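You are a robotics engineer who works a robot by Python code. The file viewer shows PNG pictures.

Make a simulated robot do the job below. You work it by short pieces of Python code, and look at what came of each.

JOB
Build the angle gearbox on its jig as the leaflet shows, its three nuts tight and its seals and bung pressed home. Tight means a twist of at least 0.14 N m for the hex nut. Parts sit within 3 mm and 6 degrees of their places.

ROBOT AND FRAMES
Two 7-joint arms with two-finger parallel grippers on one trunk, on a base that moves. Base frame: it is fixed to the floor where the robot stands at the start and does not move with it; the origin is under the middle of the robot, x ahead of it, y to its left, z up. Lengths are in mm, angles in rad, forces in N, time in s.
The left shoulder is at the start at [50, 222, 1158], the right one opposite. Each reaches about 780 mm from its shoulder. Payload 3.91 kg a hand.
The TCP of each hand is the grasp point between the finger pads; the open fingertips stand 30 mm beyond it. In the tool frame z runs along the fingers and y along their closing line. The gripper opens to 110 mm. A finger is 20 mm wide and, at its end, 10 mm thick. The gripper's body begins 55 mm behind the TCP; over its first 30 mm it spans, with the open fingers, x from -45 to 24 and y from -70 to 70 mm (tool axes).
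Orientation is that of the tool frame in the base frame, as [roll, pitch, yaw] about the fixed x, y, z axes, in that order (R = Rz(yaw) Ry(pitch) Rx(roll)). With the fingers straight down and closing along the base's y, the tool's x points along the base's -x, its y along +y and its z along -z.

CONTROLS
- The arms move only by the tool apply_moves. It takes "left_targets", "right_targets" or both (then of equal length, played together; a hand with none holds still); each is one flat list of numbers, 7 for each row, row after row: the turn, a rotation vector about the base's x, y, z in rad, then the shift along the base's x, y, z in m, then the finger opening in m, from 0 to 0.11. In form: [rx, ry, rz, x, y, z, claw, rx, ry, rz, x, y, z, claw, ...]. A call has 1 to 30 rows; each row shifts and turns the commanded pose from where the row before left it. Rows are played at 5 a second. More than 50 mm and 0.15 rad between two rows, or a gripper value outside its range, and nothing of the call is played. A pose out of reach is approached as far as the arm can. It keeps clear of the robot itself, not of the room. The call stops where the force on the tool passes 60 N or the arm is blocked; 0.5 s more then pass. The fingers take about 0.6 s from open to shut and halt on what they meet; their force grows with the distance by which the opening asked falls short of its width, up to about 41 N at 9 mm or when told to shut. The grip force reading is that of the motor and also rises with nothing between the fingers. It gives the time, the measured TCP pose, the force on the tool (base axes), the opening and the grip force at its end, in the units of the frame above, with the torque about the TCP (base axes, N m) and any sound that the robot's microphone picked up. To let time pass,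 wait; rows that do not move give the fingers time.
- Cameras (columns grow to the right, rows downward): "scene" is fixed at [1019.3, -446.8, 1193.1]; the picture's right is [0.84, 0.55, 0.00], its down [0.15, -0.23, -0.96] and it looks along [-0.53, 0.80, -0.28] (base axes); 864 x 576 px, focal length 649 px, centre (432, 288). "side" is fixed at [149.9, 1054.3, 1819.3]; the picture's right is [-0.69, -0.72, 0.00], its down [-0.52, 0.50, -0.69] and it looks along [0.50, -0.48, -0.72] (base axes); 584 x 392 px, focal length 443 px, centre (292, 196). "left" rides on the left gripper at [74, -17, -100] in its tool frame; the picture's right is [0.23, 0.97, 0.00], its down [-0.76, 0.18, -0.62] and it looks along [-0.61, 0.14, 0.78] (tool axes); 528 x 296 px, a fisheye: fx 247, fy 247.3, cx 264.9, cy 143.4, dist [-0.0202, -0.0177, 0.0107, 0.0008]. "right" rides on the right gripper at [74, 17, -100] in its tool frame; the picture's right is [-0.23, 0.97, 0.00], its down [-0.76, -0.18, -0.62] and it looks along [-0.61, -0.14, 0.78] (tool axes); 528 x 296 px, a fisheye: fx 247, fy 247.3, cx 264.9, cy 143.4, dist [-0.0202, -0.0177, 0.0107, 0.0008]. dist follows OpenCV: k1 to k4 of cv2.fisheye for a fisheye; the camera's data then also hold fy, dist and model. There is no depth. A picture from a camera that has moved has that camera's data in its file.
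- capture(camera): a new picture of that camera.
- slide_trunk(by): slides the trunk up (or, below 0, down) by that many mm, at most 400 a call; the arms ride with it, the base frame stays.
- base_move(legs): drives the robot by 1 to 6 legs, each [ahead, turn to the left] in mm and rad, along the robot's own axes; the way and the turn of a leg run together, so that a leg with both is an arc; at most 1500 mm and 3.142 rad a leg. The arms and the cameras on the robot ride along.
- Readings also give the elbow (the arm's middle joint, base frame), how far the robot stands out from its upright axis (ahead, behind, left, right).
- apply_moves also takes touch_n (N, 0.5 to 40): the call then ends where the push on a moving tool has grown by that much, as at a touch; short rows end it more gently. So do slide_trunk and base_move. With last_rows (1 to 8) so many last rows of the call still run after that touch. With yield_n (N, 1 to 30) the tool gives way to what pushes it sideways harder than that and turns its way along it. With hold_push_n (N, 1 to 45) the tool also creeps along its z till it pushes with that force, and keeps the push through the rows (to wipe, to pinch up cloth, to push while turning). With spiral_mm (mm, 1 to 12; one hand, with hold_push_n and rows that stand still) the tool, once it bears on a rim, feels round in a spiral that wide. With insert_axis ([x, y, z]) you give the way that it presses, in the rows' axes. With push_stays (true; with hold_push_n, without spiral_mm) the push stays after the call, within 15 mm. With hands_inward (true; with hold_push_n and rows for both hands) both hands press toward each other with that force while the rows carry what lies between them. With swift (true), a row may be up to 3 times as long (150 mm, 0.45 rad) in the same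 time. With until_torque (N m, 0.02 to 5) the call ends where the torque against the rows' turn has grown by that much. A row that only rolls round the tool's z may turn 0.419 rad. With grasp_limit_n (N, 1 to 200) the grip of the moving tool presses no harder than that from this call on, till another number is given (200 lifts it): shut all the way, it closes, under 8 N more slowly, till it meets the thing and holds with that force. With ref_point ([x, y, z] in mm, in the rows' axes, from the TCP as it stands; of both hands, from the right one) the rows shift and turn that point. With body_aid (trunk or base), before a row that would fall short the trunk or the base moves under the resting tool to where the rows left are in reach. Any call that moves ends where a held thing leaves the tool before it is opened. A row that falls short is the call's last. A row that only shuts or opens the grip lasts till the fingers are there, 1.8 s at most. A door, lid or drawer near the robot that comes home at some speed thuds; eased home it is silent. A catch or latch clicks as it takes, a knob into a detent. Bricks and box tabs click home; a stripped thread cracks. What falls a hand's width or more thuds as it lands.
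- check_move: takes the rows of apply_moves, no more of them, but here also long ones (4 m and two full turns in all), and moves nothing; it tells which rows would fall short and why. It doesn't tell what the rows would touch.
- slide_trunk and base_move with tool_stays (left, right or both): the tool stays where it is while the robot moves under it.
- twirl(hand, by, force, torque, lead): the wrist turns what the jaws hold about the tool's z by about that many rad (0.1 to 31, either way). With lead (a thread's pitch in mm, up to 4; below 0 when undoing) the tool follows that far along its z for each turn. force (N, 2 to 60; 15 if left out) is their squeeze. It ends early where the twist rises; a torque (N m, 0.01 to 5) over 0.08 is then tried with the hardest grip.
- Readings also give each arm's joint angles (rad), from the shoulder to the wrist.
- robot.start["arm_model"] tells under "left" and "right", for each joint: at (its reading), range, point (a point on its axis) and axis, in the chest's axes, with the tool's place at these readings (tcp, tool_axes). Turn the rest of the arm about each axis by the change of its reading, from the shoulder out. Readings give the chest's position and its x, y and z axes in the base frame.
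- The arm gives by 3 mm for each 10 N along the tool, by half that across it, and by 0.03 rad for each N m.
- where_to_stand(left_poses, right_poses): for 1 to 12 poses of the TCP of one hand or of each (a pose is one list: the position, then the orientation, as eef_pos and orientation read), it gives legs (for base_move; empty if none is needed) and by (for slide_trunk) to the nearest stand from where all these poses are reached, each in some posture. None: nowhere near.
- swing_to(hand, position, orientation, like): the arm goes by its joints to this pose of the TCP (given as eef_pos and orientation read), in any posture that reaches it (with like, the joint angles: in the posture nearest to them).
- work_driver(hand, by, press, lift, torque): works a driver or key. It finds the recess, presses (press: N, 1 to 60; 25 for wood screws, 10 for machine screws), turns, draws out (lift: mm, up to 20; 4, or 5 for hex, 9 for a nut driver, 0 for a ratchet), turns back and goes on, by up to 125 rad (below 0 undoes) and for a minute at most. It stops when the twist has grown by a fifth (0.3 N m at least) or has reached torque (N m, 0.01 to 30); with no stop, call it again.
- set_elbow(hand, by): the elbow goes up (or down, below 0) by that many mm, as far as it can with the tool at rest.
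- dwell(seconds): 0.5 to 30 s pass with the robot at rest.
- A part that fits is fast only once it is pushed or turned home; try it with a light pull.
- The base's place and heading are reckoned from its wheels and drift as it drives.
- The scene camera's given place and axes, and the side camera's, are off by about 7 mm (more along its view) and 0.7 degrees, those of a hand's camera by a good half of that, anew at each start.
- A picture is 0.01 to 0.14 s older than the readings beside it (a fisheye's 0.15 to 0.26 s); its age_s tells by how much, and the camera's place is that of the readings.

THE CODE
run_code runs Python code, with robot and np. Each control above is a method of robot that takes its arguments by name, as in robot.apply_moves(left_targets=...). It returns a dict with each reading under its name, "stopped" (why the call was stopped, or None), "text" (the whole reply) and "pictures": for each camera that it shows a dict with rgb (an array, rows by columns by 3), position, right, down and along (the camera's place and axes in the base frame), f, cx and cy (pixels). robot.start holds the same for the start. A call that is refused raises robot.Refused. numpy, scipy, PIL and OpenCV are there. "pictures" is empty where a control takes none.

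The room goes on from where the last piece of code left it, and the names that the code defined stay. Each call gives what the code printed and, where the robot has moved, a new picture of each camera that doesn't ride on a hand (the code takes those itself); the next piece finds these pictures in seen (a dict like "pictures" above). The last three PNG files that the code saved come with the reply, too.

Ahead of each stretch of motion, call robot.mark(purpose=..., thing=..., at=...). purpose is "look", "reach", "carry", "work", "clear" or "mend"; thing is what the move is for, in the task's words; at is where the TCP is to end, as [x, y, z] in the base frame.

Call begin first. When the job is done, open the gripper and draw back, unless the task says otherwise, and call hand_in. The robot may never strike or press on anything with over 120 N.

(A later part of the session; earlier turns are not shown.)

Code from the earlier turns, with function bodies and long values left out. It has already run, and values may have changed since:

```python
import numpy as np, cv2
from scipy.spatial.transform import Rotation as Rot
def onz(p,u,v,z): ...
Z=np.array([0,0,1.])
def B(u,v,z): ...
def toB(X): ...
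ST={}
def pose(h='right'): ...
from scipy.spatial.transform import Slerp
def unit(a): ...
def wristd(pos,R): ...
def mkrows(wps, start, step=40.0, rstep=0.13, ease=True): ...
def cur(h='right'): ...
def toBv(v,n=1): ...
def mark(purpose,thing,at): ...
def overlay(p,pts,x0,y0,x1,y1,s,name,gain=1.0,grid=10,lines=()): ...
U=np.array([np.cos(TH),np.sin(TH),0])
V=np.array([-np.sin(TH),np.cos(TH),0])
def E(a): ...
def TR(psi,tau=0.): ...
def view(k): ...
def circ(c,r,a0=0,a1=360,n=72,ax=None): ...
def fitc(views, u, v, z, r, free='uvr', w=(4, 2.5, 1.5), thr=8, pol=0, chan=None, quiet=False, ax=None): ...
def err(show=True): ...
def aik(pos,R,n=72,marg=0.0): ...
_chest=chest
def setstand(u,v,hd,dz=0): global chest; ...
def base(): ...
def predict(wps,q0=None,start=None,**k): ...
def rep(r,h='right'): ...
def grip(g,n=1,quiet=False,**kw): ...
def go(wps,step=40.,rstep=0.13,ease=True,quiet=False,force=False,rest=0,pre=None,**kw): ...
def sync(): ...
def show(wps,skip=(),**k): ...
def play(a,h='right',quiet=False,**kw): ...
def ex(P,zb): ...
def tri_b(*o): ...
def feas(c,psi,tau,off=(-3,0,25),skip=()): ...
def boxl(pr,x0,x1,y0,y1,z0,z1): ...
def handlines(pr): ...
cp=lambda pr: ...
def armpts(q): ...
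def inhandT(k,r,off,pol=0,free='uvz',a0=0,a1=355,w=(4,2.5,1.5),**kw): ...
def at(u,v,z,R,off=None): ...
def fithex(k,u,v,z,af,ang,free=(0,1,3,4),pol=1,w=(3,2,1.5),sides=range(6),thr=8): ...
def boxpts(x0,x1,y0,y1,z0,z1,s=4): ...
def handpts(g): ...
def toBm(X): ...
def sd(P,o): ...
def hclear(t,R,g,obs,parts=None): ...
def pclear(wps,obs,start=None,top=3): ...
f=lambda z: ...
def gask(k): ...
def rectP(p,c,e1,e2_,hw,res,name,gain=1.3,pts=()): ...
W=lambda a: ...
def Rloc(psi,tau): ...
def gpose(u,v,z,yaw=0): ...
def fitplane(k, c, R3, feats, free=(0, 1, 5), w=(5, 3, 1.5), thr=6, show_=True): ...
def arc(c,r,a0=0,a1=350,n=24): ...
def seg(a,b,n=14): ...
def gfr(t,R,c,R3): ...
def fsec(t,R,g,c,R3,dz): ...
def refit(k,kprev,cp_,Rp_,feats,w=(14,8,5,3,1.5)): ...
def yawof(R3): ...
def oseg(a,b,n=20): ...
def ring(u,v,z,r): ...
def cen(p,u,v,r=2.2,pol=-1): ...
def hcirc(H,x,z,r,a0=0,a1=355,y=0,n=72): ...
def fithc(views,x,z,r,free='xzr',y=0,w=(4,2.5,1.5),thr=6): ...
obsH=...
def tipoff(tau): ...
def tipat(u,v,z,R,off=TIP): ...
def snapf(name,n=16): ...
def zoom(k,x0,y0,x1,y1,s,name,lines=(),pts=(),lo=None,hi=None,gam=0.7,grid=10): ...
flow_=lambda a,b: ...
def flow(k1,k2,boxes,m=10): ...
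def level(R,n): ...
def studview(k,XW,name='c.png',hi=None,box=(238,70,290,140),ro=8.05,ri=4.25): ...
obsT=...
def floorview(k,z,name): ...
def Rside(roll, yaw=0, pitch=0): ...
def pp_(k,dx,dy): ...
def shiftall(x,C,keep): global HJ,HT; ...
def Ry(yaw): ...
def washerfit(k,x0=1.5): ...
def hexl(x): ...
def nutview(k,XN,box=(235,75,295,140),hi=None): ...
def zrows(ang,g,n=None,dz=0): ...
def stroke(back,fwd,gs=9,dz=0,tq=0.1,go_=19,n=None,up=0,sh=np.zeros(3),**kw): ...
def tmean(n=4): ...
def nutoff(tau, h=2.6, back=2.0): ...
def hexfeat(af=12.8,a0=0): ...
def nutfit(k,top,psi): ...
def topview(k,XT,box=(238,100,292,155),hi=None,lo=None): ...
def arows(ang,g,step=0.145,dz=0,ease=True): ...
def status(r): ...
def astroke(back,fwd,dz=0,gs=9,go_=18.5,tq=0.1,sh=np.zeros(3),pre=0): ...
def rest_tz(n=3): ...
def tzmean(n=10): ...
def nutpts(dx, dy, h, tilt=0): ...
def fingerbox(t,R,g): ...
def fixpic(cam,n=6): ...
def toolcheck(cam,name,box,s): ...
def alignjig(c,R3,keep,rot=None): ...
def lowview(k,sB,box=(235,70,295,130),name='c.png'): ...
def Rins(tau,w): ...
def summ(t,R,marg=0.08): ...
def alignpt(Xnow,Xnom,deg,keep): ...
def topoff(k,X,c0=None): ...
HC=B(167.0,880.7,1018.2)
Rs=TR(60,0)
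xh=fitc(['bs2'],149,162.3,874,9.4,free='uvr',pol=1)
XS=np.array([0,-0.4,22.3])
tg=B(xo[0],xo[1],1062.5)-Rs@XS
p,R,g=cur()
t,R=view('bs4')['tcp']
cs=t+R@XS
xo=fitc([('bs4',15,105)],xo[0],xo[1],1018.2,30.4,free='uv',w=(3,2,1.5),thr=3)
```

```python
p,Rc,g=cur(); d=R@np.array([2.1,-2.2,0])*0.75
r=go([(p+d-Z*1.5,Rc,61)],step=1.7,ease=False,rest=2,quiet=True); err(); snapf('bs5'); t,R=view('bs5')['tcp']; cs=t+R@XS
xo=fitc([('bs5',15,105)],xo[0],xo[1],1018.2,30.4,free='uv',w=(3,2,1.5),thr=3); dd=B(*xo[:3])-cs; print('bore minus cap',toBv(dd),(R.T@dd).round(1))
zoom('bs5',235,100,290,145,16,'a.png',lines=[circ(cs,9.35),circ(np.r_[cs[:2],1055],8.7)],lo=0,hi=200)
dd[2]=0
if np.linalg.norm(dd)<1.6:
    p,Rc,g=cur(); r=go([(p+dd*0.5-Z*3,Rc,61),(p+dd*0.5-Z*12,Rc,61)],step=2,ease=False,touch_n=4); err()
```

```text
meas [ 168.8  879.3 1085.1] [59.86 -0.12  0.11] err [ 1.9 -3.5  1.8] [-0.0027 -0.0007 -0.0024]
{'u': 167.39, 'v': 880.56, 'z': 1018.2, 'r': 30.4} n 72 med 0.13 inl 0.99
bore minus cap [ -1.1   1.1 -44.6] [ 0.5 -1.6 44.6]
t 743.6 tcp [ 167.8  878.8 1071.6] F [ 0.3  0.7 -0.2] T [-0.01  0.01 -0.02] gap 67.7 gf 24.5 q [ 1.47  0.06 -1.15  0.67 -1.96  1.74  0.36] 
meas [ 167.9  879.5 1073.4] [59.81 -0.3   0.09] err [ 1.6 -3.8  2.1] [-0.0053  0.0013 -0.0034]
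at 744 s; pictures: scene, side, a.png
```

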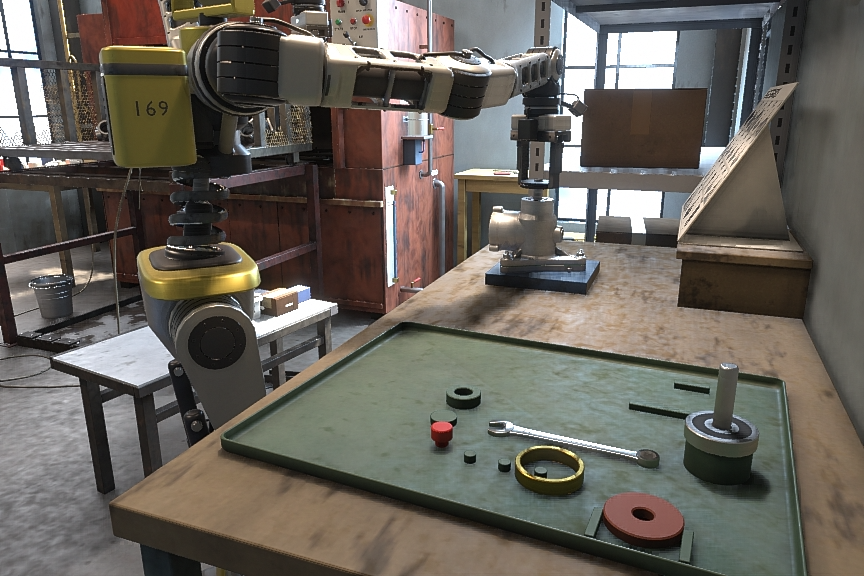

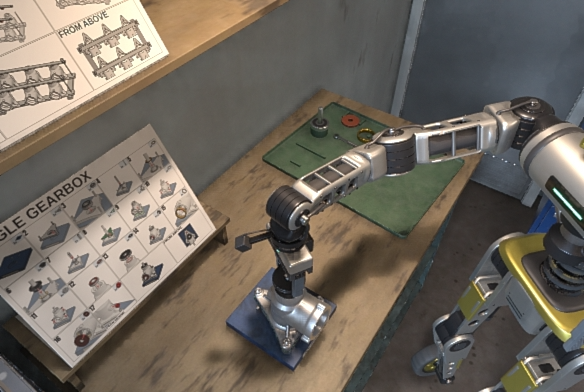

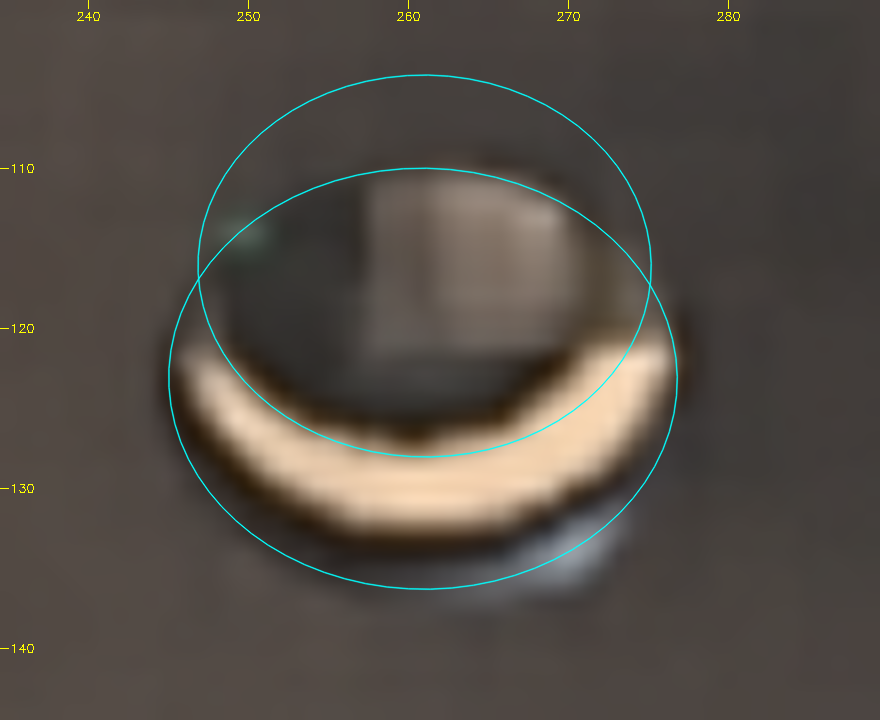

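```python
p,Rc,g=cur(); mark('work','black seal',p-Z*30)
r=go([(p-Z*18,Rc,57)],step=5,ease=False,touch_n=6,quiet=True); rep(r)
if not r['stopped']: r=go([(p-Z*33,Rc,57)],step=1.5,ease=False,touch_n=6)
err(); snapf('bs6'); t,R=view('bs6')['tcp']; cs=t+R@XS; print('cap top',toB(cs),toB(pose()[0]+pose()[1]@XS),[l for l in r['text'].split('\n') if 'sound' in l or 'heard' in l])
zoom('bs6',170,20,360,190,6,'a.png',lines=[circ(cs,33.3)],lo=0,hi=220); overlay(fixpic('S0'),[],500,165,580,235,12,'b.png',grid=10)
```

```text
t 744.8 tcp [ 169.5  879.6 1054. ] F [ 0.8 -0.6  0.1] T [0.01 0.04 0.03] gap 67.6 gf 40.2 q [ 1.44  0.06 -1.16  0.66 -1.96  1.71  0.35] 
t 747.6 tcp [ 167.5  880.6 1043.6] F [-3.   0.2 -1.8] T [-0.05 -0.04 -0.05] gap 67.6 gf 40.1 q [ 1.42  0.07 -1.17  0.68 -1.97  1.7   0.36] heard: snap | stopped in row 10 (right hand): the force on the tool changed by as much as was asked; the commanded pose now lies on the row's line, as far along as the tool got
meas [ 166.8  880.  1045.6] [59.82 -0.02  0.09] err [ 0.4 -3.4  2. ] [-0.0011 -0.0012 -0.0032]
cap top [ 166.5  880.1 1023.3] [ 167.2  880.8 1021.3] ['heard: snap']
at 748 s; pictures: scene, side, a.png, b.png
```

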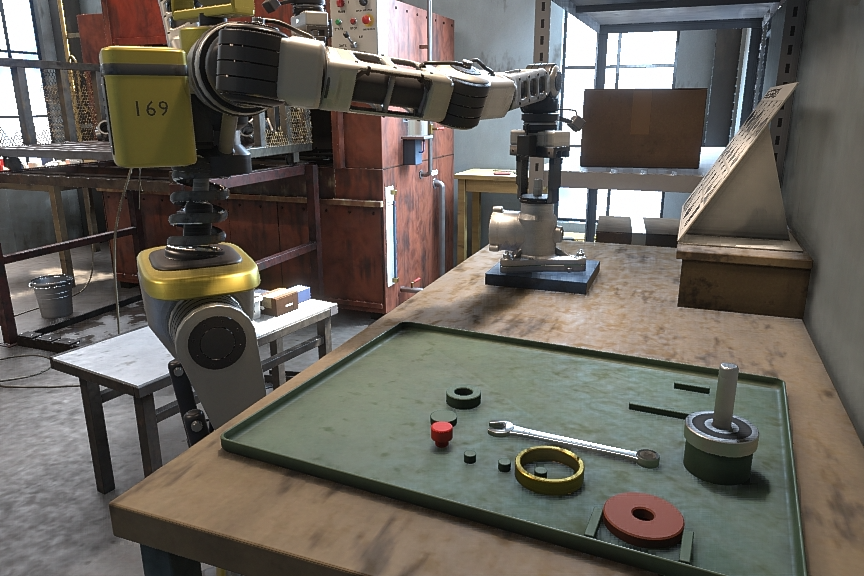

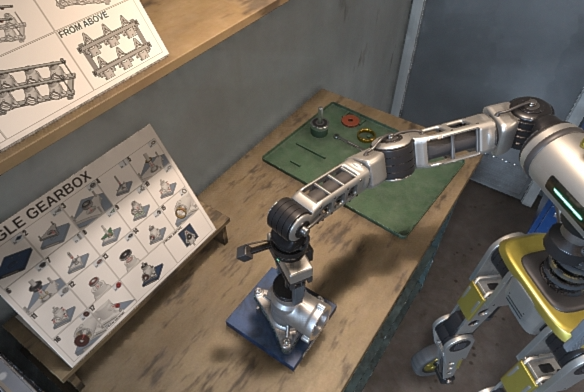

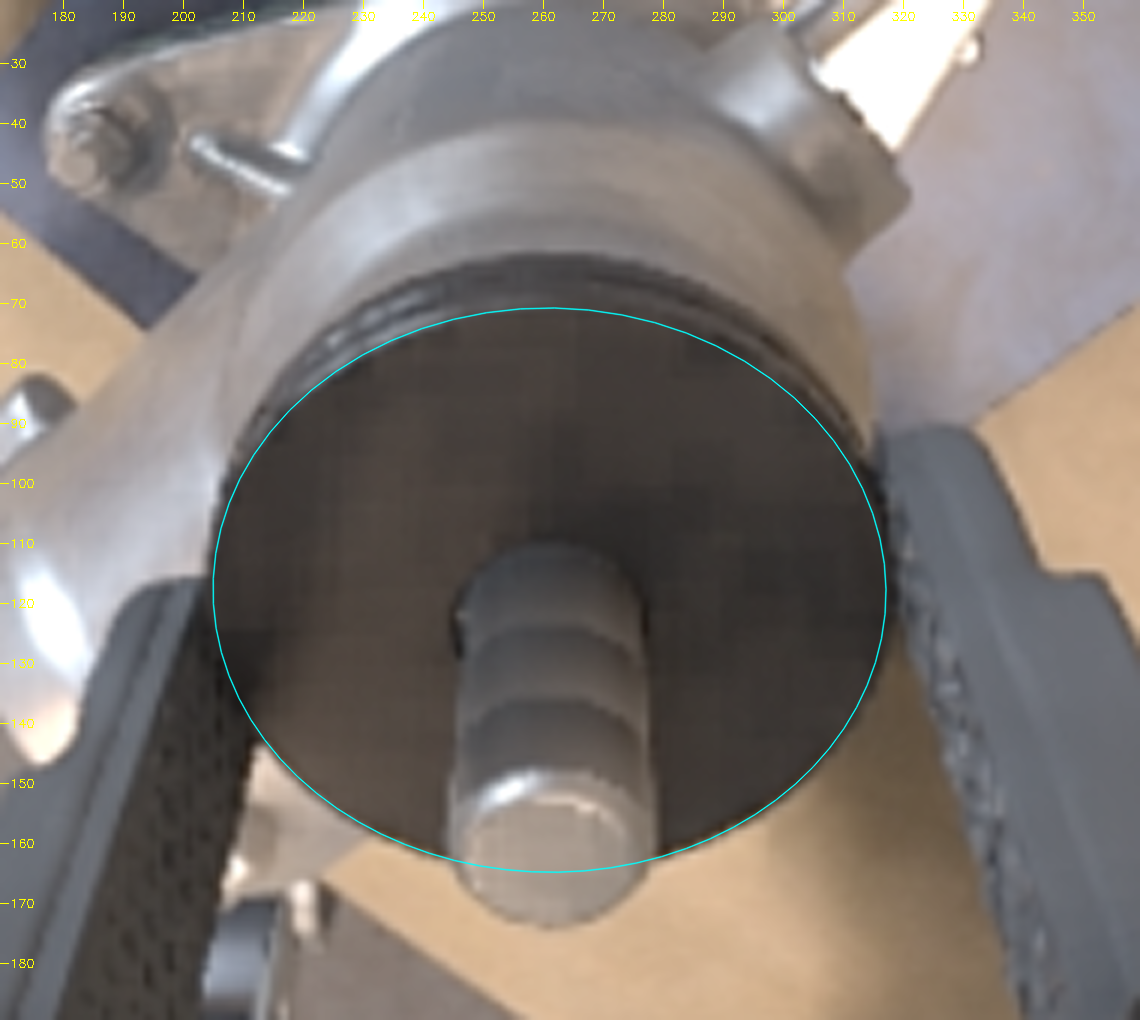

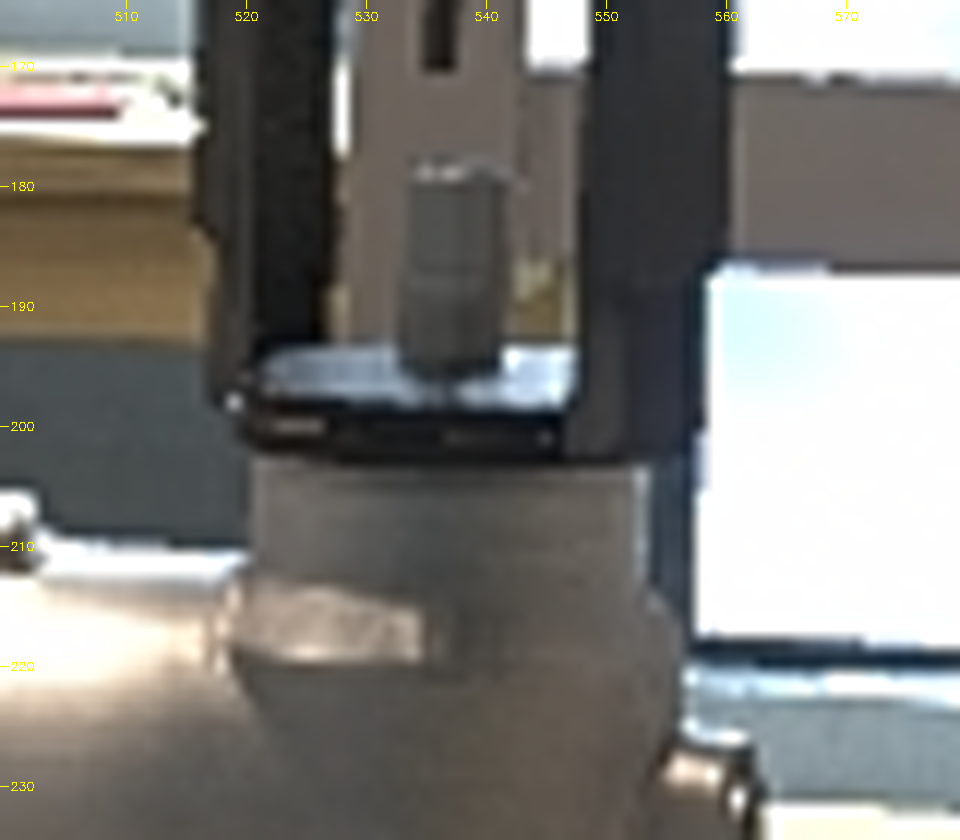

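```python
def heard(r): return [l for l in r['text'].split('\n') if 'heard' in l]
r=play([[0,0,0,0,0,-0.002,0.057]]*3+[[0,0,0,0,0,0,0.057]]*2); snapf('bs7',6); flow('bs6','bs7',[(175,30,200,55),(244,145,280,176),(215,62,300,85)])
r=play([[0,0,0,0,0,0.003,0.057]]*2+[[0,0,0,0,0,0.002,0.057]]+[[0,0,0,0,0,0,0.057]]*2); snapf('bs8',6); flow('bs6','bs8',[(175,30,200,55),(244,145,280,176),(215,62,300,85)])
```

```text
t 748.7 tcp [ 167.5  880.7 1043.6] F [-2.2  1.1  9.1] T [-0.17 -0.11 -0.05] gap 67.6 gf 40.0 q [ 1.43  0.06 -1.17  0.65 -1.97  1.69  0.35] 
[(-0.25, -0.35, 0.94), (0.23, 0.22, 0.97), (0.13, 0.1, 1.0)]
t 749.8 tcp [ 167.6  880.8 1043.6] F [-3.9  0.4 -3.9] T [-0.13 -0.09 -0.04] gap 67.6 gf 40.2 q [ 1.43  0.05 -1.18  0.65 -1.96  1.7   0.34] 
[(-0.15, -1.02, 0.95), (0.09, 0.59, 0.96), (0.28, 0.23, 0.99)]
at 750 s; pictures: scene, side
```

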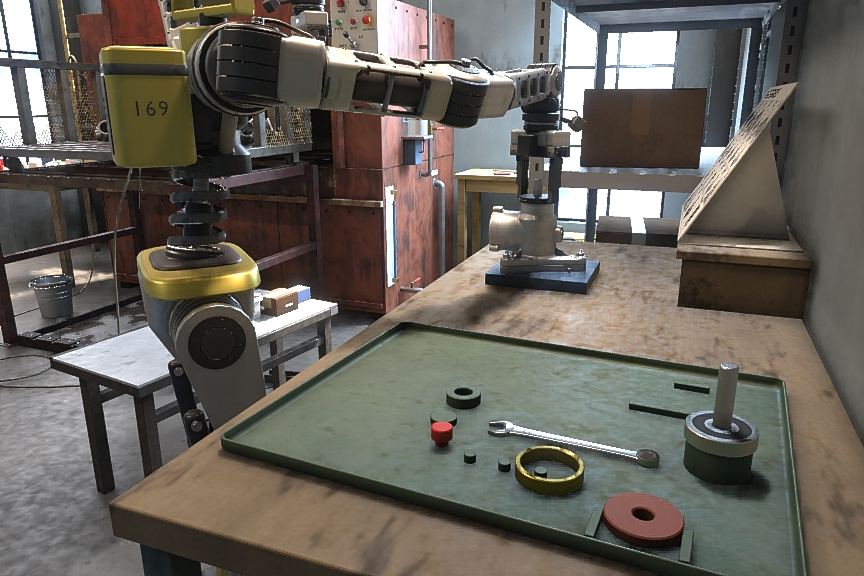

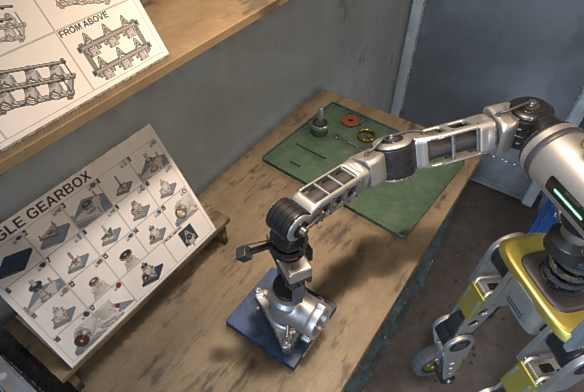

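```python
print(base())
SBm=B(HC@U*0+83,880.7,953)
for tau,w,nm in[(40,-Z,'down40'),(35,-Z,'down35'),(30,-Z,'down30'),(30,unit(V-Z),'diag30'),(25,unit(V-Z),'diag25'),(35,unit(V*.5-Z),'d2_35')]:
    R=Rins(tau,w); out=[]
    for uu in(85,10):
        t=B(uu,880.7,953)-R@np.array([0,0,15.]); S=aik(t,R,72,0.06); S=S[(S[:,5]>0)&(S[:,2]<0.3)] if len(S) else S
        if len(S): s=S[S[:,7].argmax()] if S[:,7].max()<60 else S[0]; out.append((round(wristd(t,R)),round(S[:,7].min()),round(S[:,7].max()),s[:7].round(2).tolist(),s[8:].round().tolist()))
        else: out.append(None)
    print(nm,out)
```

```text
(array([-294.4,  493.5]), np.float64(48.3))
down40 [(526, -165, -45, [1.65, -0.32, -2.37, 1.06, -1.79, 1.43, -0.82], [10.0, 659.0, 1250.0]), (527, -105, -75, [1.42, -0.32, -1.99, 1.05, -2.17, 1.76, -0.84], [0.0, 658.0, 1194.0])]
down35 [(530, -160, -50, [1.58, -0.32, -2.33, 1.03, -1.93, 1.53, -0.81], [8.0, 659.0, 1232.0]), (533, -100, -85, [1.31, -0.33, -1.89, 1.0, -2.4, 1.87, -0.9], [-7.0, 654.0, 1165.0])]
down30 [(535, -160, -55, [1.51, -0.32, -2.29, 0.99, -2.07, 1.62, -0.81], [5.0, 659.0, 1213.0]), None]
diag30 [(480, -180, 175, [0.33, -0.28, -0.67, 1.36, 2.03, 1.29, -1.08], [-95.0, 523.0, 981.0]), (485, -175, -60, [1.48, -0.33, -2.28, 1.33, -2.42, 1.73, 0.12], [2.0, 659.0, 1205.0])]
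diag25 [(495, -180, -45, [1.56, -0.31, -2.47, 1.27, -2.31, 1.59, 0.17], [12.0, 657.0, 1225.0]), (502, -170, -70, [1.36, -0.32, -2.19, 1.23, -2.58, 1.85, 0.02], [-0.0, 654.0, 1173.0])]
d2_35 [(485, -180, -40, [1.71, -0.29, -2.46, 1.33, -2.08, 1.37, -0.16], [18.0, 655.0, 1266.0]), (488, -170, -60, [1.54, -0.32, -2.22, 1.31, -2.23, 1.64, -0.22], [7.0, 659.0, 1224.0])]
at 750 s; pictures: none, as the robot has not moved
```

```python
GP=np.array([0,0,15.])
def jrow(Q,k=2): print(np.array2string(Q[::k].round(2),max_line_width=150))
bu,bv=base()[0]
for hd in(62,):
  setstand(bu,bv,hd,78)
  for tau,w,nm in[(35,-Z,'down35'),(35,unit(V*.5-Z),'d2_35'),(30,unit(V-Z),'diag30')]:
    Rp=TR(0,tau); tp_=B(488,242,935)-Rp@GP; S=aik(tp_,Rp,72,0.05); S=S[(S[:,5]>0)&(S[:,2]<0.3)]; q0=S[np.abs(S[:,7]+60).argmin(),:7]
    Ri=Rins(tau,w); t0=B(10,880.7,953)-Ri@GP; t1=B(85,880.7,953)-Ri@GP
    sl=Slerp([0,1],Rot.from_matrix([Rp,Ri])); print(nm,'turn',np.degrees(np.linalg.norm(Rot.from_matrix(Ri@Rp.T).as_rotvec())).round())
    wps=[(tp_+Z*60,Rp,10),(B(330,430,1020),sl(0.25).as_matrix(),10),(B(130,650,1010),sl(0.62).as_matrix(),10),(B(10,820,980),sl(0.93).as_matrix(),10),(t0,Ri,10),(t1,Ri,10)]
    show(wps,q0=q0,start=(tp_,Rp,10)); a,Q,worst,cl,pp=predict(wps,q0=q0,start=(tp_,Rp,10)); jrow(Q,3); print(Q[-1].round(2),hclear(t1,Ri,18,obsH)[:3])
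chest=_chest; print(obsH)
```

```text
down35 turn 180.0
rows 32 worst 474.3 arm clear (54, 'tray') qend [ 2.94  2.54 -2.54  2.48 -2.54  1.49  2.97] margin [0.03 0.03 0.03 0.03 0.12 0.31 0.03] maxwd 496 elbow z 999
   hand clear (15, 'cart')
[[ 1.41  2.04 -1.93  1.26 -1.59  0.54  0.42]
 [ 1.34  2.14 -1.75  1.46 -1.67  0.64  0.73]
 [ 1.34  2.24 -1.72  1.97 -2.12  0.75  1.64]
 [ 1.52  2.19 -1.83  2.31 -2.43  1.03  2.34]
 [ 1.73  1.99 -2.08  2.48 -2.65  1.31  2.97]
 [ 2.43  2.17 -2.54  2.48 -2.67  1.5   2.97]
 [ 2.65  2.48 -2.54  2.48 -2.66  1.52  2.97]
 [ 2.84  2.54 -2.54  2.48 -2.6   1.63  2.97]
 [ 2.94  2.54 -2.54  2.48 -2.56  1.66  2.97]
 [ 2.94  2.54 -2.54  2.48 -2.49  1.54  2.97]
 [ 2.94  2.54 -2.54  2.48 -2.51  1.48  2.97]]
[ 2.94  2.54 -2.54  2.48 -2.54  1.49  2.97] [(-15.7, 'f+', 'boss'), (-15.7, 'f-', 'boss'), (14.8, 'f-', 'lugR')]
d2_35 turn 161.0
rows 30 worst 9.6 arm clear (80, 'jboss') qend [ 1.69  0.08 -2.36  1.62 -2.2   1.58 -0.06] margin [1.18 0.33 0.2  0.03 0.16 0.03 1.86] maxwd 496 elbow z 1208
   hand clear (-12, 'jboss')
[[ 1.41  2.04 -1.93  1.26 -1.59  0.54  0.42]
 [ 1.27  2.14 -1.74  1.5  -1.82  0.62  0.51]
 [ 1.19  2.18 -1.67  2.02 -2.37  0.86  0.92]
 [ 1.14  2.01 -1.62  2.35 -2.6   1.26  1.01]
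 [ 1.13  1.65 -1.63  2.48 -2.7   1.71  0.93]
 [ 1.71  1.09 -2.28  2.48 -2.51  1.98  1.06]
 [ 1.76  0.6  -2.31  2.35 -2.22  1.97  1.06]
 [ 1.71  0.3  -2.25  2.15 -2.12  1.96  0.78]
 [ 1.69  0.07 -2.24  1.9  -2.1   1.86  0.38]
 [ 1.65 -0.06 -2.29  1.59 -2.13  1.69 -0.01]]
[ 1.69  0.08 -2.36  1.62 -2.2   1.58 -0.06] [(-15.7, 'f+', 'boss'), (-15.7, 'f-', 'boss'), (11.3, 'f+', 'lugL')]
diag30 turn 149.0
rows 29 worst 7.5 arm clear (78, 'tray') qend [ 1.71 -0.05 -2.53  1.63 -2.25  1.6   0.39] margin [1.11 0.2  0.03 0.03 0.1  0.03 1.57] maxwd 508 elbow z 1205
   hand clear (-12, 'jboss')
[[ 1.38  2.   -1.89  1.19 -1.46  0.64  0.3 ]
 [ 1.24  2.1  -1.7   1.44 -1.71  0.69  0.44]
 [ 1.12  2.16 -1.62  1.99 -2.29  0.86  0.95]
 [ 1.08  1.99 -1.57  2.34 -2.59  1.28  1.12]
 [ 1.06  1.6  -1.58  2.48 -2.74  1.79  1.08]
 [ 1.86  0.85 -2.51  2.46 -2.39  1.95  1.44]
 [ 1.78  0.39 -2.41  2.29 -2.15  1.98  1.34]
 [ 1.74  0.09 -2.37  2.06 -2.08  1.96  1.03]
 [ 1.7  -0.13 -2.4   1.76 -2.12  1.82  0.6 ]
 [ 1.7  -0.1  -2.5   1.62 -2.22  1.64  0.4 ]]
[ 1.71 -0.05 -2.53  1.63 -2.25  1.6   0.39] [(-15.7, 'f+', 'boss'), (-15.7, 'f-', 'boss'), (15.7, 'f+', 'lugL')]
{'neck': (171.3, 878.6, 30.5, 1018.2), 'body': (171.3, 878.6, 38.5, 985), 'cone': (171.3, 878.6, 35, 989), 'shaft': (172, 879, 8.6, 1056), 'boss': ('h', (171.3, 878.6, 953), 180, 84, 40.5), 'lugT': ('h', (106.3, 868.6, 996.3), 180, 19, 6), 'lugR': ('h', (106.3, 846, 922.6), 180, 19, 6), 'lugL': ('h', (106.3, 921.2, 940), 180, 19, 6), 'port': ('h', (171.3, 878.6, 954), 0, 50.5, 15.5)}
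at 750 s; pictures: none, as the robot has not moved
```

```python
def byw(u,v,z,R,g): return (B(u,v,z)+190*R[:,2],R,g)
def heldpts(t,R,X,d,segs):
    # points on a round part held at tool point X with axis d (tool); segs: (from,to,radius)
    a=unit(np.cross(d,[0,1,0])); b=np.cross(d,a); an=np.radians(np.arange(0,360,20)); P=[]
    for s0,s1,r_ in segs:
        for s in np.linspace(s0,s1,3): P.append(X+d*s+r_*(np.cos(an)[:,None]*a+np.sin(an)[:,None]*b))
    return np.vstack(P)@R.T+t
def partclear(wps,X,d,segs,obs,start=None):
    a,pp=mkrows(wps,start or cur(),12,0.06); out=[]
    for t,R,g in pp:
        P=toBm(heldpts(t,R,X,d,segs)); out.append(min([(round(float(sd(P,o).min()),1),k,toB(t).round().tolist()) for k,o in obs.items()]+[(round(float(P[:,2].min()-864),1),'floor',toB(t).round().tolist())]))
    print('part',sorted(out)[:2])
def dax(tau): return np.array([-np.sin(np.radians(tau)),0,np.cos(np.radians(tau))])
CSEG=[(-38,25,8.5),(25,40,31.3),(40,68,24)]
for hd in(55,62):
  setstand(bu,bv,hd,78)
  for tau in(35,40):
    Rp=TR(20,tau); tp_=B(488,242,933)-Rp@GP; S=aik(tp_,Rp,72,0.05); S=S[(S[:,5]>0)&(S[:,2]<0.3)]; q0=S[np.abs(S[:,7]+70).argmin(),:7]
    Ri=Rins(tau,-Z); t0=B(5,880.7,953)-Ri@GP; t1=B(85,880.7,953)-Ri@GP
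    wps=[(tp_+Z*55,Rp,10),byw(320,450,1170,TR(65,tau-20),10),byw(120,680,1160,TR(125,-15),10),byw(-90,820,1115,TR(168,tau-82),10),(t0,Ri,10),(t1,Ri,10)]
    print(hd,tau,[toB(w[0]).round().tolist() for w in wps])
    show(wps,q0=q0,start=(tp_,Rp,10)); a,Q,worst,cl,pp=predict(wps,q0=q0,start=(tp_,Rp,10)); jrow(Q,4); print(Q[-1].round(2))
    partclear(wps[1:-1],GP,dax(tau),CSEG,obsH,start=wps[0]); pclear(wps[:-1],obsH,start=(tp_,Rp,10))
chest=_chest
```

```text
55 35 [[480.0, 239.0, 1000.0], [341.0, 495.0, 986.0], [148.0, 640.0, 976.0], [46.0, 791.0, 985.0], [-7.0, 881.0, 962.0], [73.0, 881.0, 962.0]]
rows 34 worst 0.2 arm clear (79, 'jboss') qend [ 1.52 -0.07 -2.11  1.23 -2.14  1.72 -0.77] margin [1.28 0.17 0.45 0.48 0.72 0.09 2.23] maxwd 517 elbow z 1201
   hand clear (-12, 'jboss')
[[ 1.69  1.91 -2.03  1.13 -1.28  0.64 -0.29]
 [ 1.6   1.91 -1.83  1.31 -1.39  0.88 -0.35]
 [ 1.53  1.75 -1.75  1.68 -1.56  1.04 -0.14]
 [ 1.52  1.55 -1.73  1.87 -1.68  1.24 -0.13]
 [ 1.52  1.3  -1.75  2.02 -1.76  1.46 -0.14]
 [ 1.53  0.91 -1.79  2.   -1.78  1.66 -0.18]
 [ 1.55  0.48 -1.88  1.87 -1.88  1.84 -0.25]
 [ 1.55  0.03 -1.98  1.52 -1.99  1.91 -0.51]
 [ 1.51 -0.12 -2.1   1.22 -2.13  1.76 -0.74]]
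[ 1.52 -0.07 -2.11  1.23 -2.14  1.72 -0.77]
part [(-11.5, 'boss', [19.0, 835.0, 978.0]), (-7.5, 'boss', [13.0, 845.0, 975.0])]
[(29.6, 'f+', 'boss', [32.0, 814.0, 983.0]), (40.9, 'f-', 'boss', [21.0, 831.0, 979.0]), (47.6, 'f+', 'lugT', [21.0, 831.0, 979.0])]
55 40 [[479.0, 239.0, 1000.0], [348.0, 509.0, 992.0], [148.0, 640.0, 976.0], [34.0, 794.0, 974.0], [-6.0, 881.0, 963.0], [74.0, 881.0, 963.0]]
rows 34 worst 0.2 arm clear (75, 'jboss') qend [ 1.52 -0.02 -2.05  1.26 -2.13  1.7  -0.8 ] margin [1.29 0.22 0.51 0.48 0.73 0.13 2.2 ] maxwd 509 elbow z 1203
   hand clear (-12, 'jboss')
[[ 1.68  1.95 -2.05  1.18 -1.23  0.52 -0.33]
 [ 1.58  1.94 -1.84  1.34 -1.33  0.75 -0.38]
 [ 1.48  1.77 -1.73  1.68 -1.54  0.92 -0.15]
 [ 1.48  1.57 -1.69  1.84 -1.66  1.16 -0.15]
 [ 1.49  1.35 -1.7   2.   -1.76  1.41 -0.16]
 [ 1.5   0.99 -1.75  2.01 -1.77  1.64 -0.2 ]
 [ 1.51  0.54 -1.83  1.9  -1.88  1.81 -0.23]
 [ 1.52  0.08 -1.93  1.56 -1.99  1.88 -0.5 ]
 [ 1.51 -0.06 -2.03  1.26 -2.11  1.73 -0.77]]
[ 1.52 -0.02 -2.05  1.26 -2.13  1.7  -0.8 ]
part [(-7.7, 'boss', [15.0, 832.0, 970.0]), (-3.3, 'boss', [10.0, 842.0, 969.0])]
[(36.8, 'f+', 'boss', [26.0, 809.0, 973.0]), (47.3, 'f-', 'boss', [16.0, 828.0, 971.0]), (48.8, 'f+', 'lugR', [21.0, 818.0, 972.0])]
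62 35 [[480.0, 239.0, 1000.0], [341.0, 495.0, 986.0], [148.0, 640.0, 976.0], [46.0, 791.0, 985.0], [-7.0, 881.0, 962.0], [73.0, 881.0, 962.0]]
rows 34 worst 0.3 arm clear (79, 'jboss') qend [ 1.52  0.11 -2.08  1.38 -2.16  1.79 -0.69] margin [1.36 0.34 0.48 0.38 0.71 0.03 2.31] maxwd 520 elbow z 1180
   hand clear (-12, 'jboss')
[[ 1.61  2.07 -1.99  1.1  -1.16  0.64 -0.41]
 [ 1.45  2.07 -1.79  1.31 -1.24  0.81 -0.45]
 [ 1.29  1.94 -1.62  1.72 -1.47  0.94 -0.2 ]
 [ 1.24  1.76 -1.52  1.94 -1.65  1.17 -0.15]
 [ 1.24  1.51 -1.48  2.11 -1.79  1.47 -0.14]
 [ 1.27  1.11 -1.51  2.11 -1.86  1.77 -0.17]
 [ 1.4   0.68 -1.71  1.98 -1.97  1.98 -0.22]
 [ 1.53  0.2  -1.95  1.65 -2.    1.97 -0.43]
 [ 1.51  0.06 -2.07  1.37 -2.14  1.83 -0.66]]
[ 1.52  0.11 -2.08  1.38 -2.16  1.79 -0.69]
part [(-11.5, 'boss', [19.0, 835.0, 978.0]), (-7.5, 'boss', [13.0, 845.0, 975.0])]
[(29.6, 'f+', 'boss', [32.0, 814.0, 983.0]), (40.9, 'f-', 'boss', [21.0, 831.0, 979.0]), (47.6, 'f+', 'lugT', [21.0, 831.0, 979.0])]
62 40 [[479.0, 239.0, 1000.0], [348.0, 509.0, 992.0], [148.0, 640.0, 976.0], [34.0, 794.0, 974.0], [-6.0, 881.0, 963.0], [74.0, 881.0, 963.0]]
rows 34 worst 0.2 arm clear (75, 'jboss') qend [ 1.49  0.18 -1.97  1.41 -2.19  1.79 -0.74] margin [1.35 0.41 0.54 0.39 0.67 0.03 2.26] maxwd 513 elbow z 1172
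   hand clear (-12, 'jboss')
[[ 1.61  2.11 -2.02  1.15 -1.09  0.52 -0.47]
 [ 1.45  2.1  -1.82  1.33 -1.17  0.7  -0.5 ]
 [ 1.24  1.96 -1.6   1.72 -1.42  0.81 -0.21]
 [ 1.19  1.78 -1.47  1.91 -1.61  1.08 -0.17]
 [ 1.18  1.56 -1.41  2.09 -1.78  1.4  -0.16]
 [ 1.21  1.18 -1.43  2.11 -1.84  1.74 -0.19]
 [ 1.29  0.74 -1.59  2.02 -2.    1.98 -0.23]
 [ 1.45  0.26 -1.85  1.69 -2.04  1.97 -0.44]
 [ 1.48  0.13 -1.96  1.41 -2.18  1.83 -0.71]]
[ 1.49  0.18 -1.97  1.41 -2.19  1.79 -0.74]
part [(-7.7, 'boss', [15.0, 832.0, 970.0]), (-3.3, 'boss', [10.0, 842.0, 969.0])]
[(36.8, 'f+', 'boss', [26.0, 809.0, 973.0]), (47.3, 'f-', 'boss', [16.0, 828.0, 971.0]), (48.8, 'f+', 'lugR', [21.0, 818.0, 972.0])]
at 750 s; pictures: none, as the robot has not moved
```

```python
TAU=40; Rp=TR(20,TAU); tp_=B(488,242,933)-Rp@GP; Ri=Rins(TAU,-Z); t0=B(0,880.7,953)-Ri@GP; t1=B(85,880.7,953)-Ri@GP
p,R,g=cur()
toC=[(p+Z*35,R,80),(p+Z*55-V*25+U*8,TR(60,4),70),(B(290,660,1075),TR(50,18),55),(B(430,380,1020),TR(30,35),45),(tp_-Rp[:,2]*75,Rp,45),(tp_,Rp,45)]
def carry(tp_,Rp,t0,g): return [(tp_+Z*55,Rp,g),byw(320,450,1170,TR(65,TAU-20),g),byw(100,670,1160,TR(125,-15),g),byw(-125,810,1118,TR(168,TAU-82),g),(t0,Ri,g)]
cw_=carry(tp_,Rp,t0,10)
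allw=toC+cw_+[(t1,Ri,10)]
def longrows(wps,start=None,n=2):
    p0,R0_,g=start or cur(); rows=[]
    for w in wps:
        dv=Rot.from_matrix(w[1]@R0_.T).as_rotvec()
        rows+=[list(dv/n)+list((w[0]-p0)/1000/n)+[w[2]/1000]]*n; p0,R0_=w[0],w[1]
    return [float(x) for x in np.ravel(rows)]
print(robot.check_move(right_targets=longrows(allw))['text'][:1200])
show(allw); a,Q,worst,cl,pp=predict(allw); jrow(Q,4); print(Q[-1].round(2)); partclear(cw_[1:],GP,dax(TAU),CSEG,obsH,start=cw_[0])
```

```text
every row is in reach
rows 59 worst 0.3 arm clear (75, 'jboss') qend [ 1.44 -0.17 -1.99  1.06 -2.22  1.66 -0.93] margin [1.49 0.06 0.58 0.53 0.64 0.03 2.07] maxwd 568 elbow z 1166
   hand clear (-12, 'jboss')
[[ 1.47  0.05 -1.16  0.65 -1.96  1.72  0.35]
 [ 1.35  0.54 -1.08  1.37 -1.94  1.76  0.58]
 [ 1.16  1.01 -0.98  1.68 -1.93  1.56  0.54]
 [ 0.95  1.39 -0.93  1.71 -1.87  1.21  0.44]
 [ 0.77  1.68 -1.05  1.59 -1.67  0.74  0.3 ]
 [ 0.84  1.91 -1.44  1.47 -1.11  0.38 -0.19]
 [ 1.04  1.67 -1.74  1.12 -0.8   0.32 -0.5 ]
 [ 1.05  1.74 -1.49  1.27 -1.15  0.61 -0.39]
 [ 1.05  1.58 -1.31  1.59 -1.54  0.89 -0.12]
 [ 1.12  1.38 -1.28  1.74 -1.7   1.19 -0.14]
 [ 1.17  1.19 -1.34  1.92 -1.84  1.48 -0.17]
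 [ 1.23  0.87 -1.44  1.97 -1.88  1.77 -0.21]
 [ 1.29  0.44 -1.59  1.89 -2.    1.97 -0.23]
 [ 1.42 -0.01 -1.82  1.56 -2.05  1.97 -0.48]
 [ 1.41 -0.3  -1.97  1.05 -2.2   1.76 -0.85]]
[ 1.44 -0.17 -1.99  1.06 -2.22  1.66 -0.93]
part [(13.9, 'boss', [-8.0, 825.0, 973.0]), (15.3, 'boss', [-9.0, 837.0, 971.0])]
at 750 s; pictures: scene, side
```

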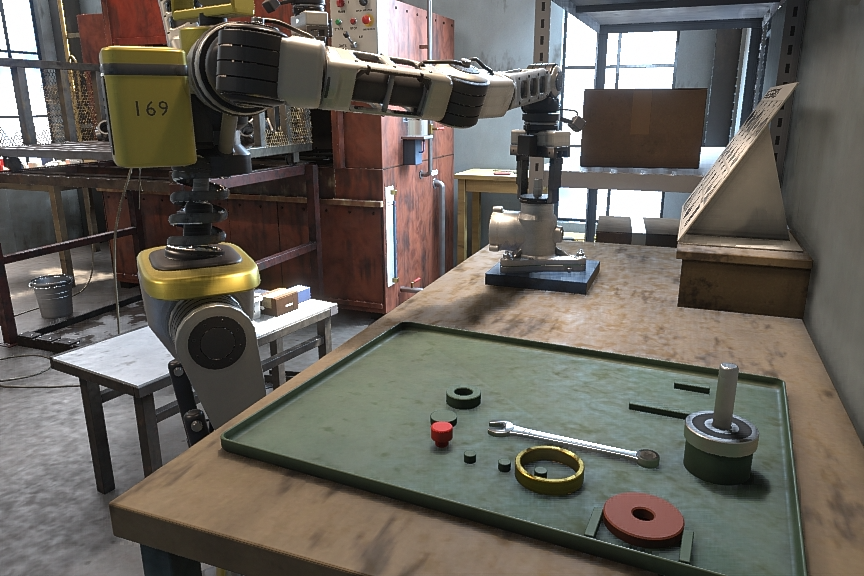

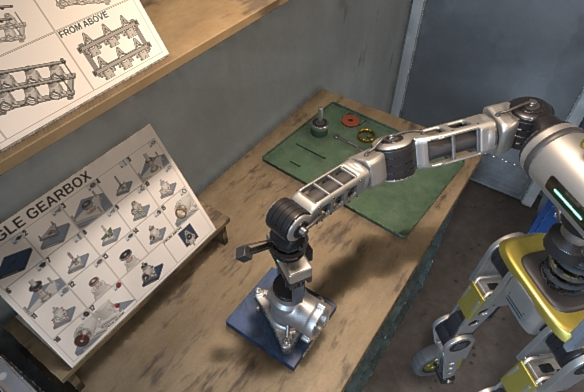

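```python
mark('clear','black seal',pose()[0]+Z*55)
grip(80,quiet=True); sync(); p,R,g=cur(); snapf('bs9',6)
tp_=B(488,242,931)-Rp@GP; hov=tp_+Z*62
toC=[(p+Z*35,R,80),(p+Z*57-V*25+U*8,TR(60,4),70),(B(290,660,1075),TR(50,18),55),(B(440,380,1020),TR(30,35),45),(hov,Rp,45)]
show(toC); pclear(toC,obsH); pclear(toC,obsT)
mark('reach','pinion cartridge',hov)
r=go(toC,rest=3); err(); snapf('ca1')
zoom('ca1',0,0,528,296,3,'a.png',lines=[circ(B(488,242,908),31.3),circ(B(488,242,969),8.5),circ(B(430,131,873),31.5),circ(B(345,173,878.5),31.5)],lo=0,hi=255,gam=0.8,grid=50)
zoom('bs9',170,20,360,190,5,'b.png',lo=0,hi=220)
```

```text
rows 20 worst 0.3 arm clear (115, 'jshaft') qend [ 0.83  1.78 -1.41  1.21 -0.98  0.42 -0.32] margin [1.49 0.45 1.15 0.61 0.91 0.21 2.42] maxwd 568 elbow z 1184
   hand clear (14, 'cart')
[(9.7, 'f+', 'neck', [168.0, 880.0, 1056.0]), (14.8, 'f-', 'neck', [168.0, 880.0, 1056.0]), (21.3, 'f-', 'shaft', [179.0, 847.0, 1105.0])]
[(6.5, 'f+', 'cshaft', [475.0, 256.0, 1006.0]), (14.9, 'f-', 'cshaft', [479.0, 239.0, 1004.0]), (66.1, 'f+', 'cb', [479.0, 239.0, 1004.0])]
t 756.8 tcp [ 480.4  238.4 1004.4] F [-0.8  0.2  0. ] T [-0.02 -0.01 -0.03] gap 45.3 gf 0.1 q [ 0.83  1.77 -1.4   1.2  -0.96  0.43 -0.35] 
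meas [ 479.5  238.1 1004.3] [20.17 40.11 -0.2 ] err [ 0.6 -0.6 -0.2] [ 0.004  -0.0006  0.003 ]
at 757 s; pictures: scene, side, a.png, b.png
```

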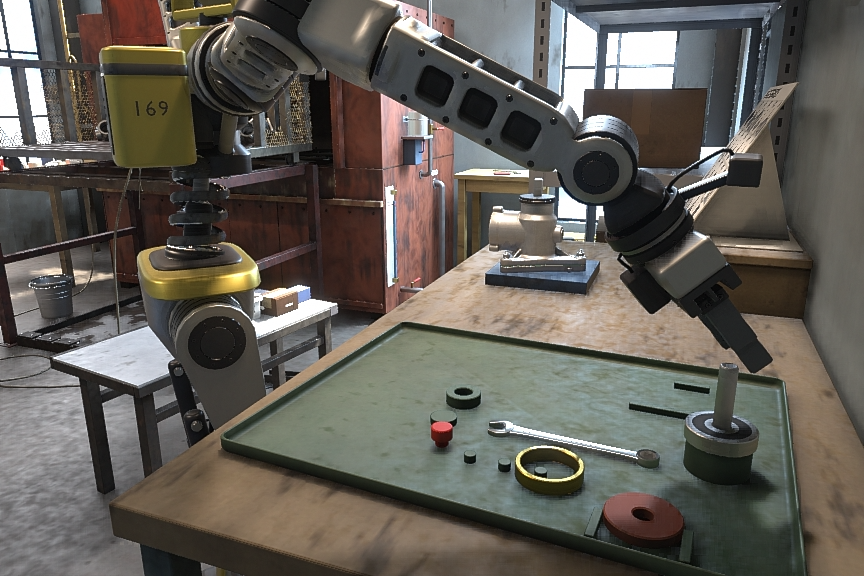

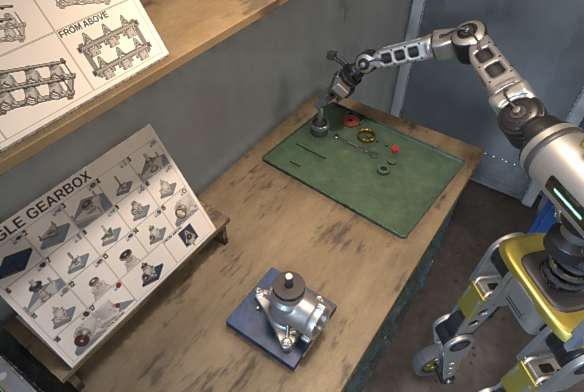

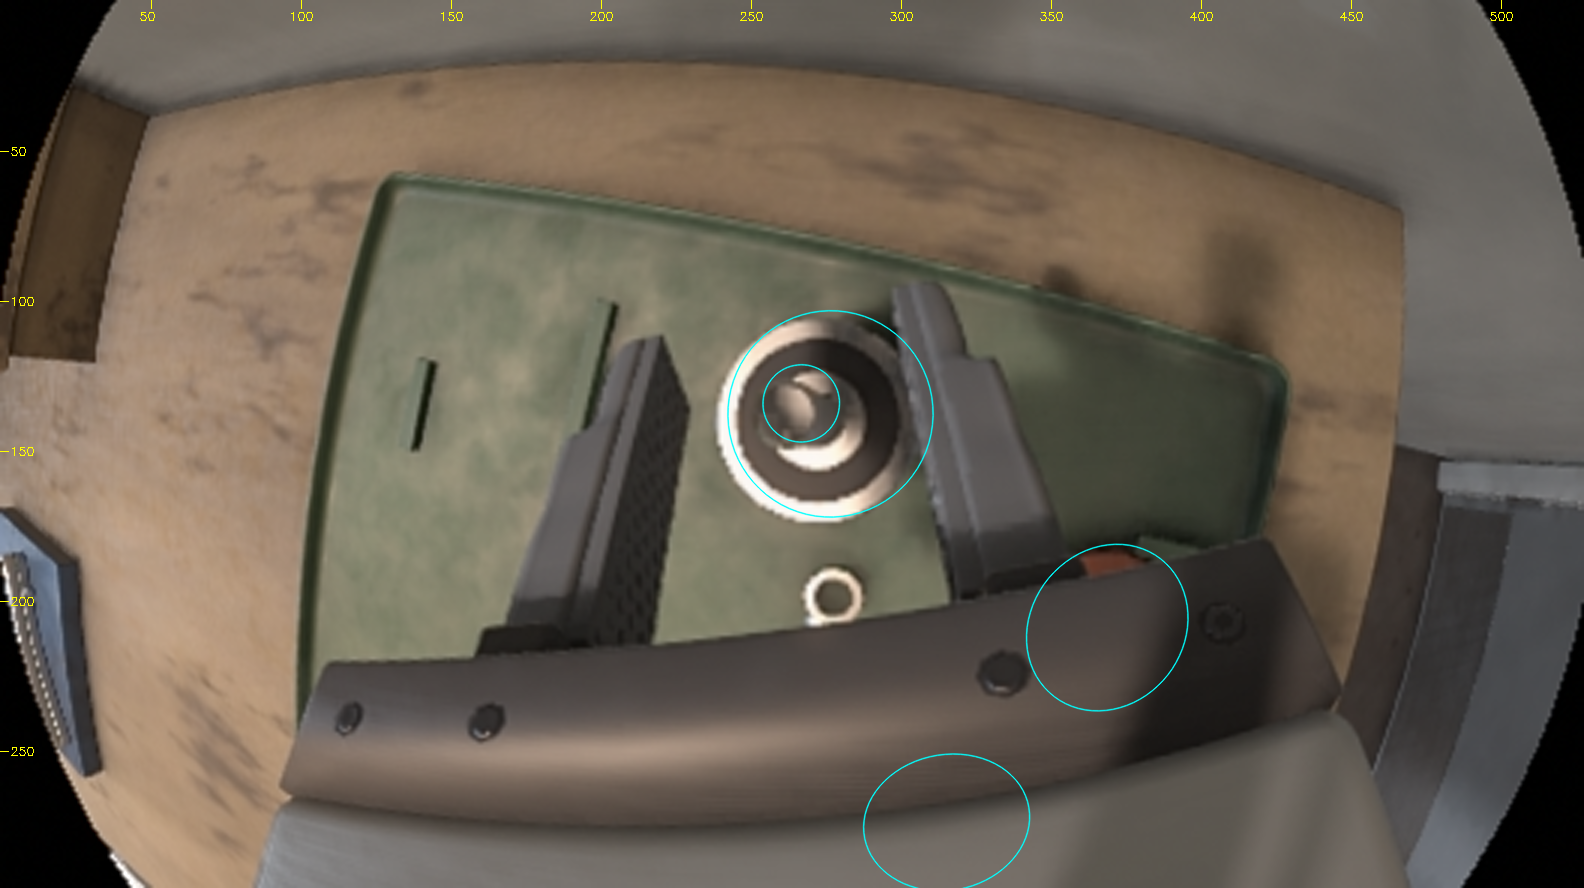

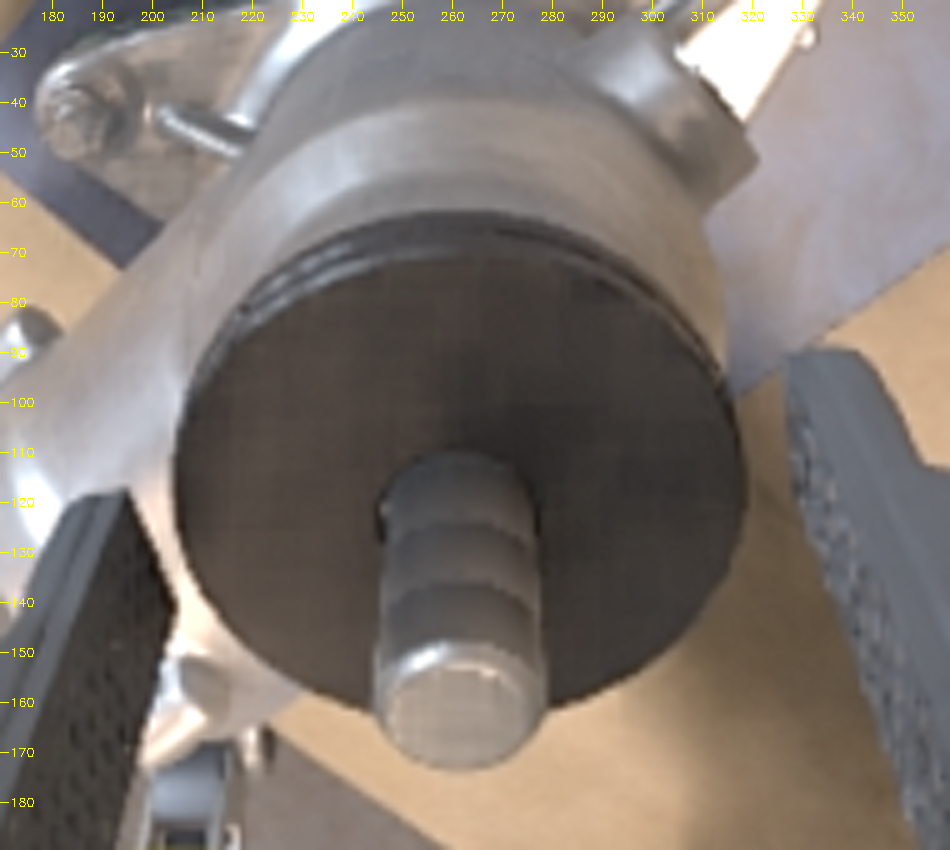

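```python
pv=view('ca1'); c=toB(onz(pv,272.5,139.7,908)); print(c)
xo=fitc([('ca1',-10,250)],c[0],c[1],908,31.3,free='uvr',pol=-1); xi=fitc([('ca1',-10,250)],xo[0],xo[1],908,25.3,free='uvr',pol=1)
sync(); CA=B(xo[0],xo[1],908); tp_=CA+Z*23-Rp@GP
mark('reach','pinion cartridge',tp_)
r=go([(tp_+Z*20,Rp,40),(tp_,Rp,34)],step=20,rest=2); err(); snapf('ca2')
xo2=fitc([('ca2',-10,50),('ca2',160,230)],xo[0],xo[1],908,xo[3],free='uvz',pol=-1); t,R=view('ca2')['tcp']; print('grip point',toB(t+R@GP))
zoom('ca2',200,70,340,200,7,'a.png',lines=[circ(B(*xo2[:3]),xo2[3]),circ(B(xo2[0],xo2[1],969),8.5),circ(B(*xo2[:3]),8.5)],lo=0,hi=255)
```

```text
[485.2 244.5 908. ]
{'u': 485.01, 'v': 245.37, 'z': 908.0, 'r': 30.61} n 65 med 0.14 inl 0.98
{'u': 485.31, 'v': 245.09, 'z': 908.0, 'r': 24.95} n 72 med 0.15 inl 1.0
t 758.1 tcp [475.  243.5 941.9] F [-0.7  0.1  0.5] T [ 0.02 -0.01  0.02] gap 34.0 gf 0.0 q [ 0.83  1.67 -1.57  1.15 -0.77  0.27 -0.49] 
meas [473.2 243.5 942.7] [19.87 40.15  0.24] err [-2.8  1.4  0.2] [-0.003  -0.0038 -0.0023]
{'u': 485.23, 'v': 246.4, 'z': 904.53, 'r': 30.61} n 113 med 0.17 inl 0.88
grip point [482.3 246.7 931.2]
at 758 s; pictures: scene, side, a.png
```

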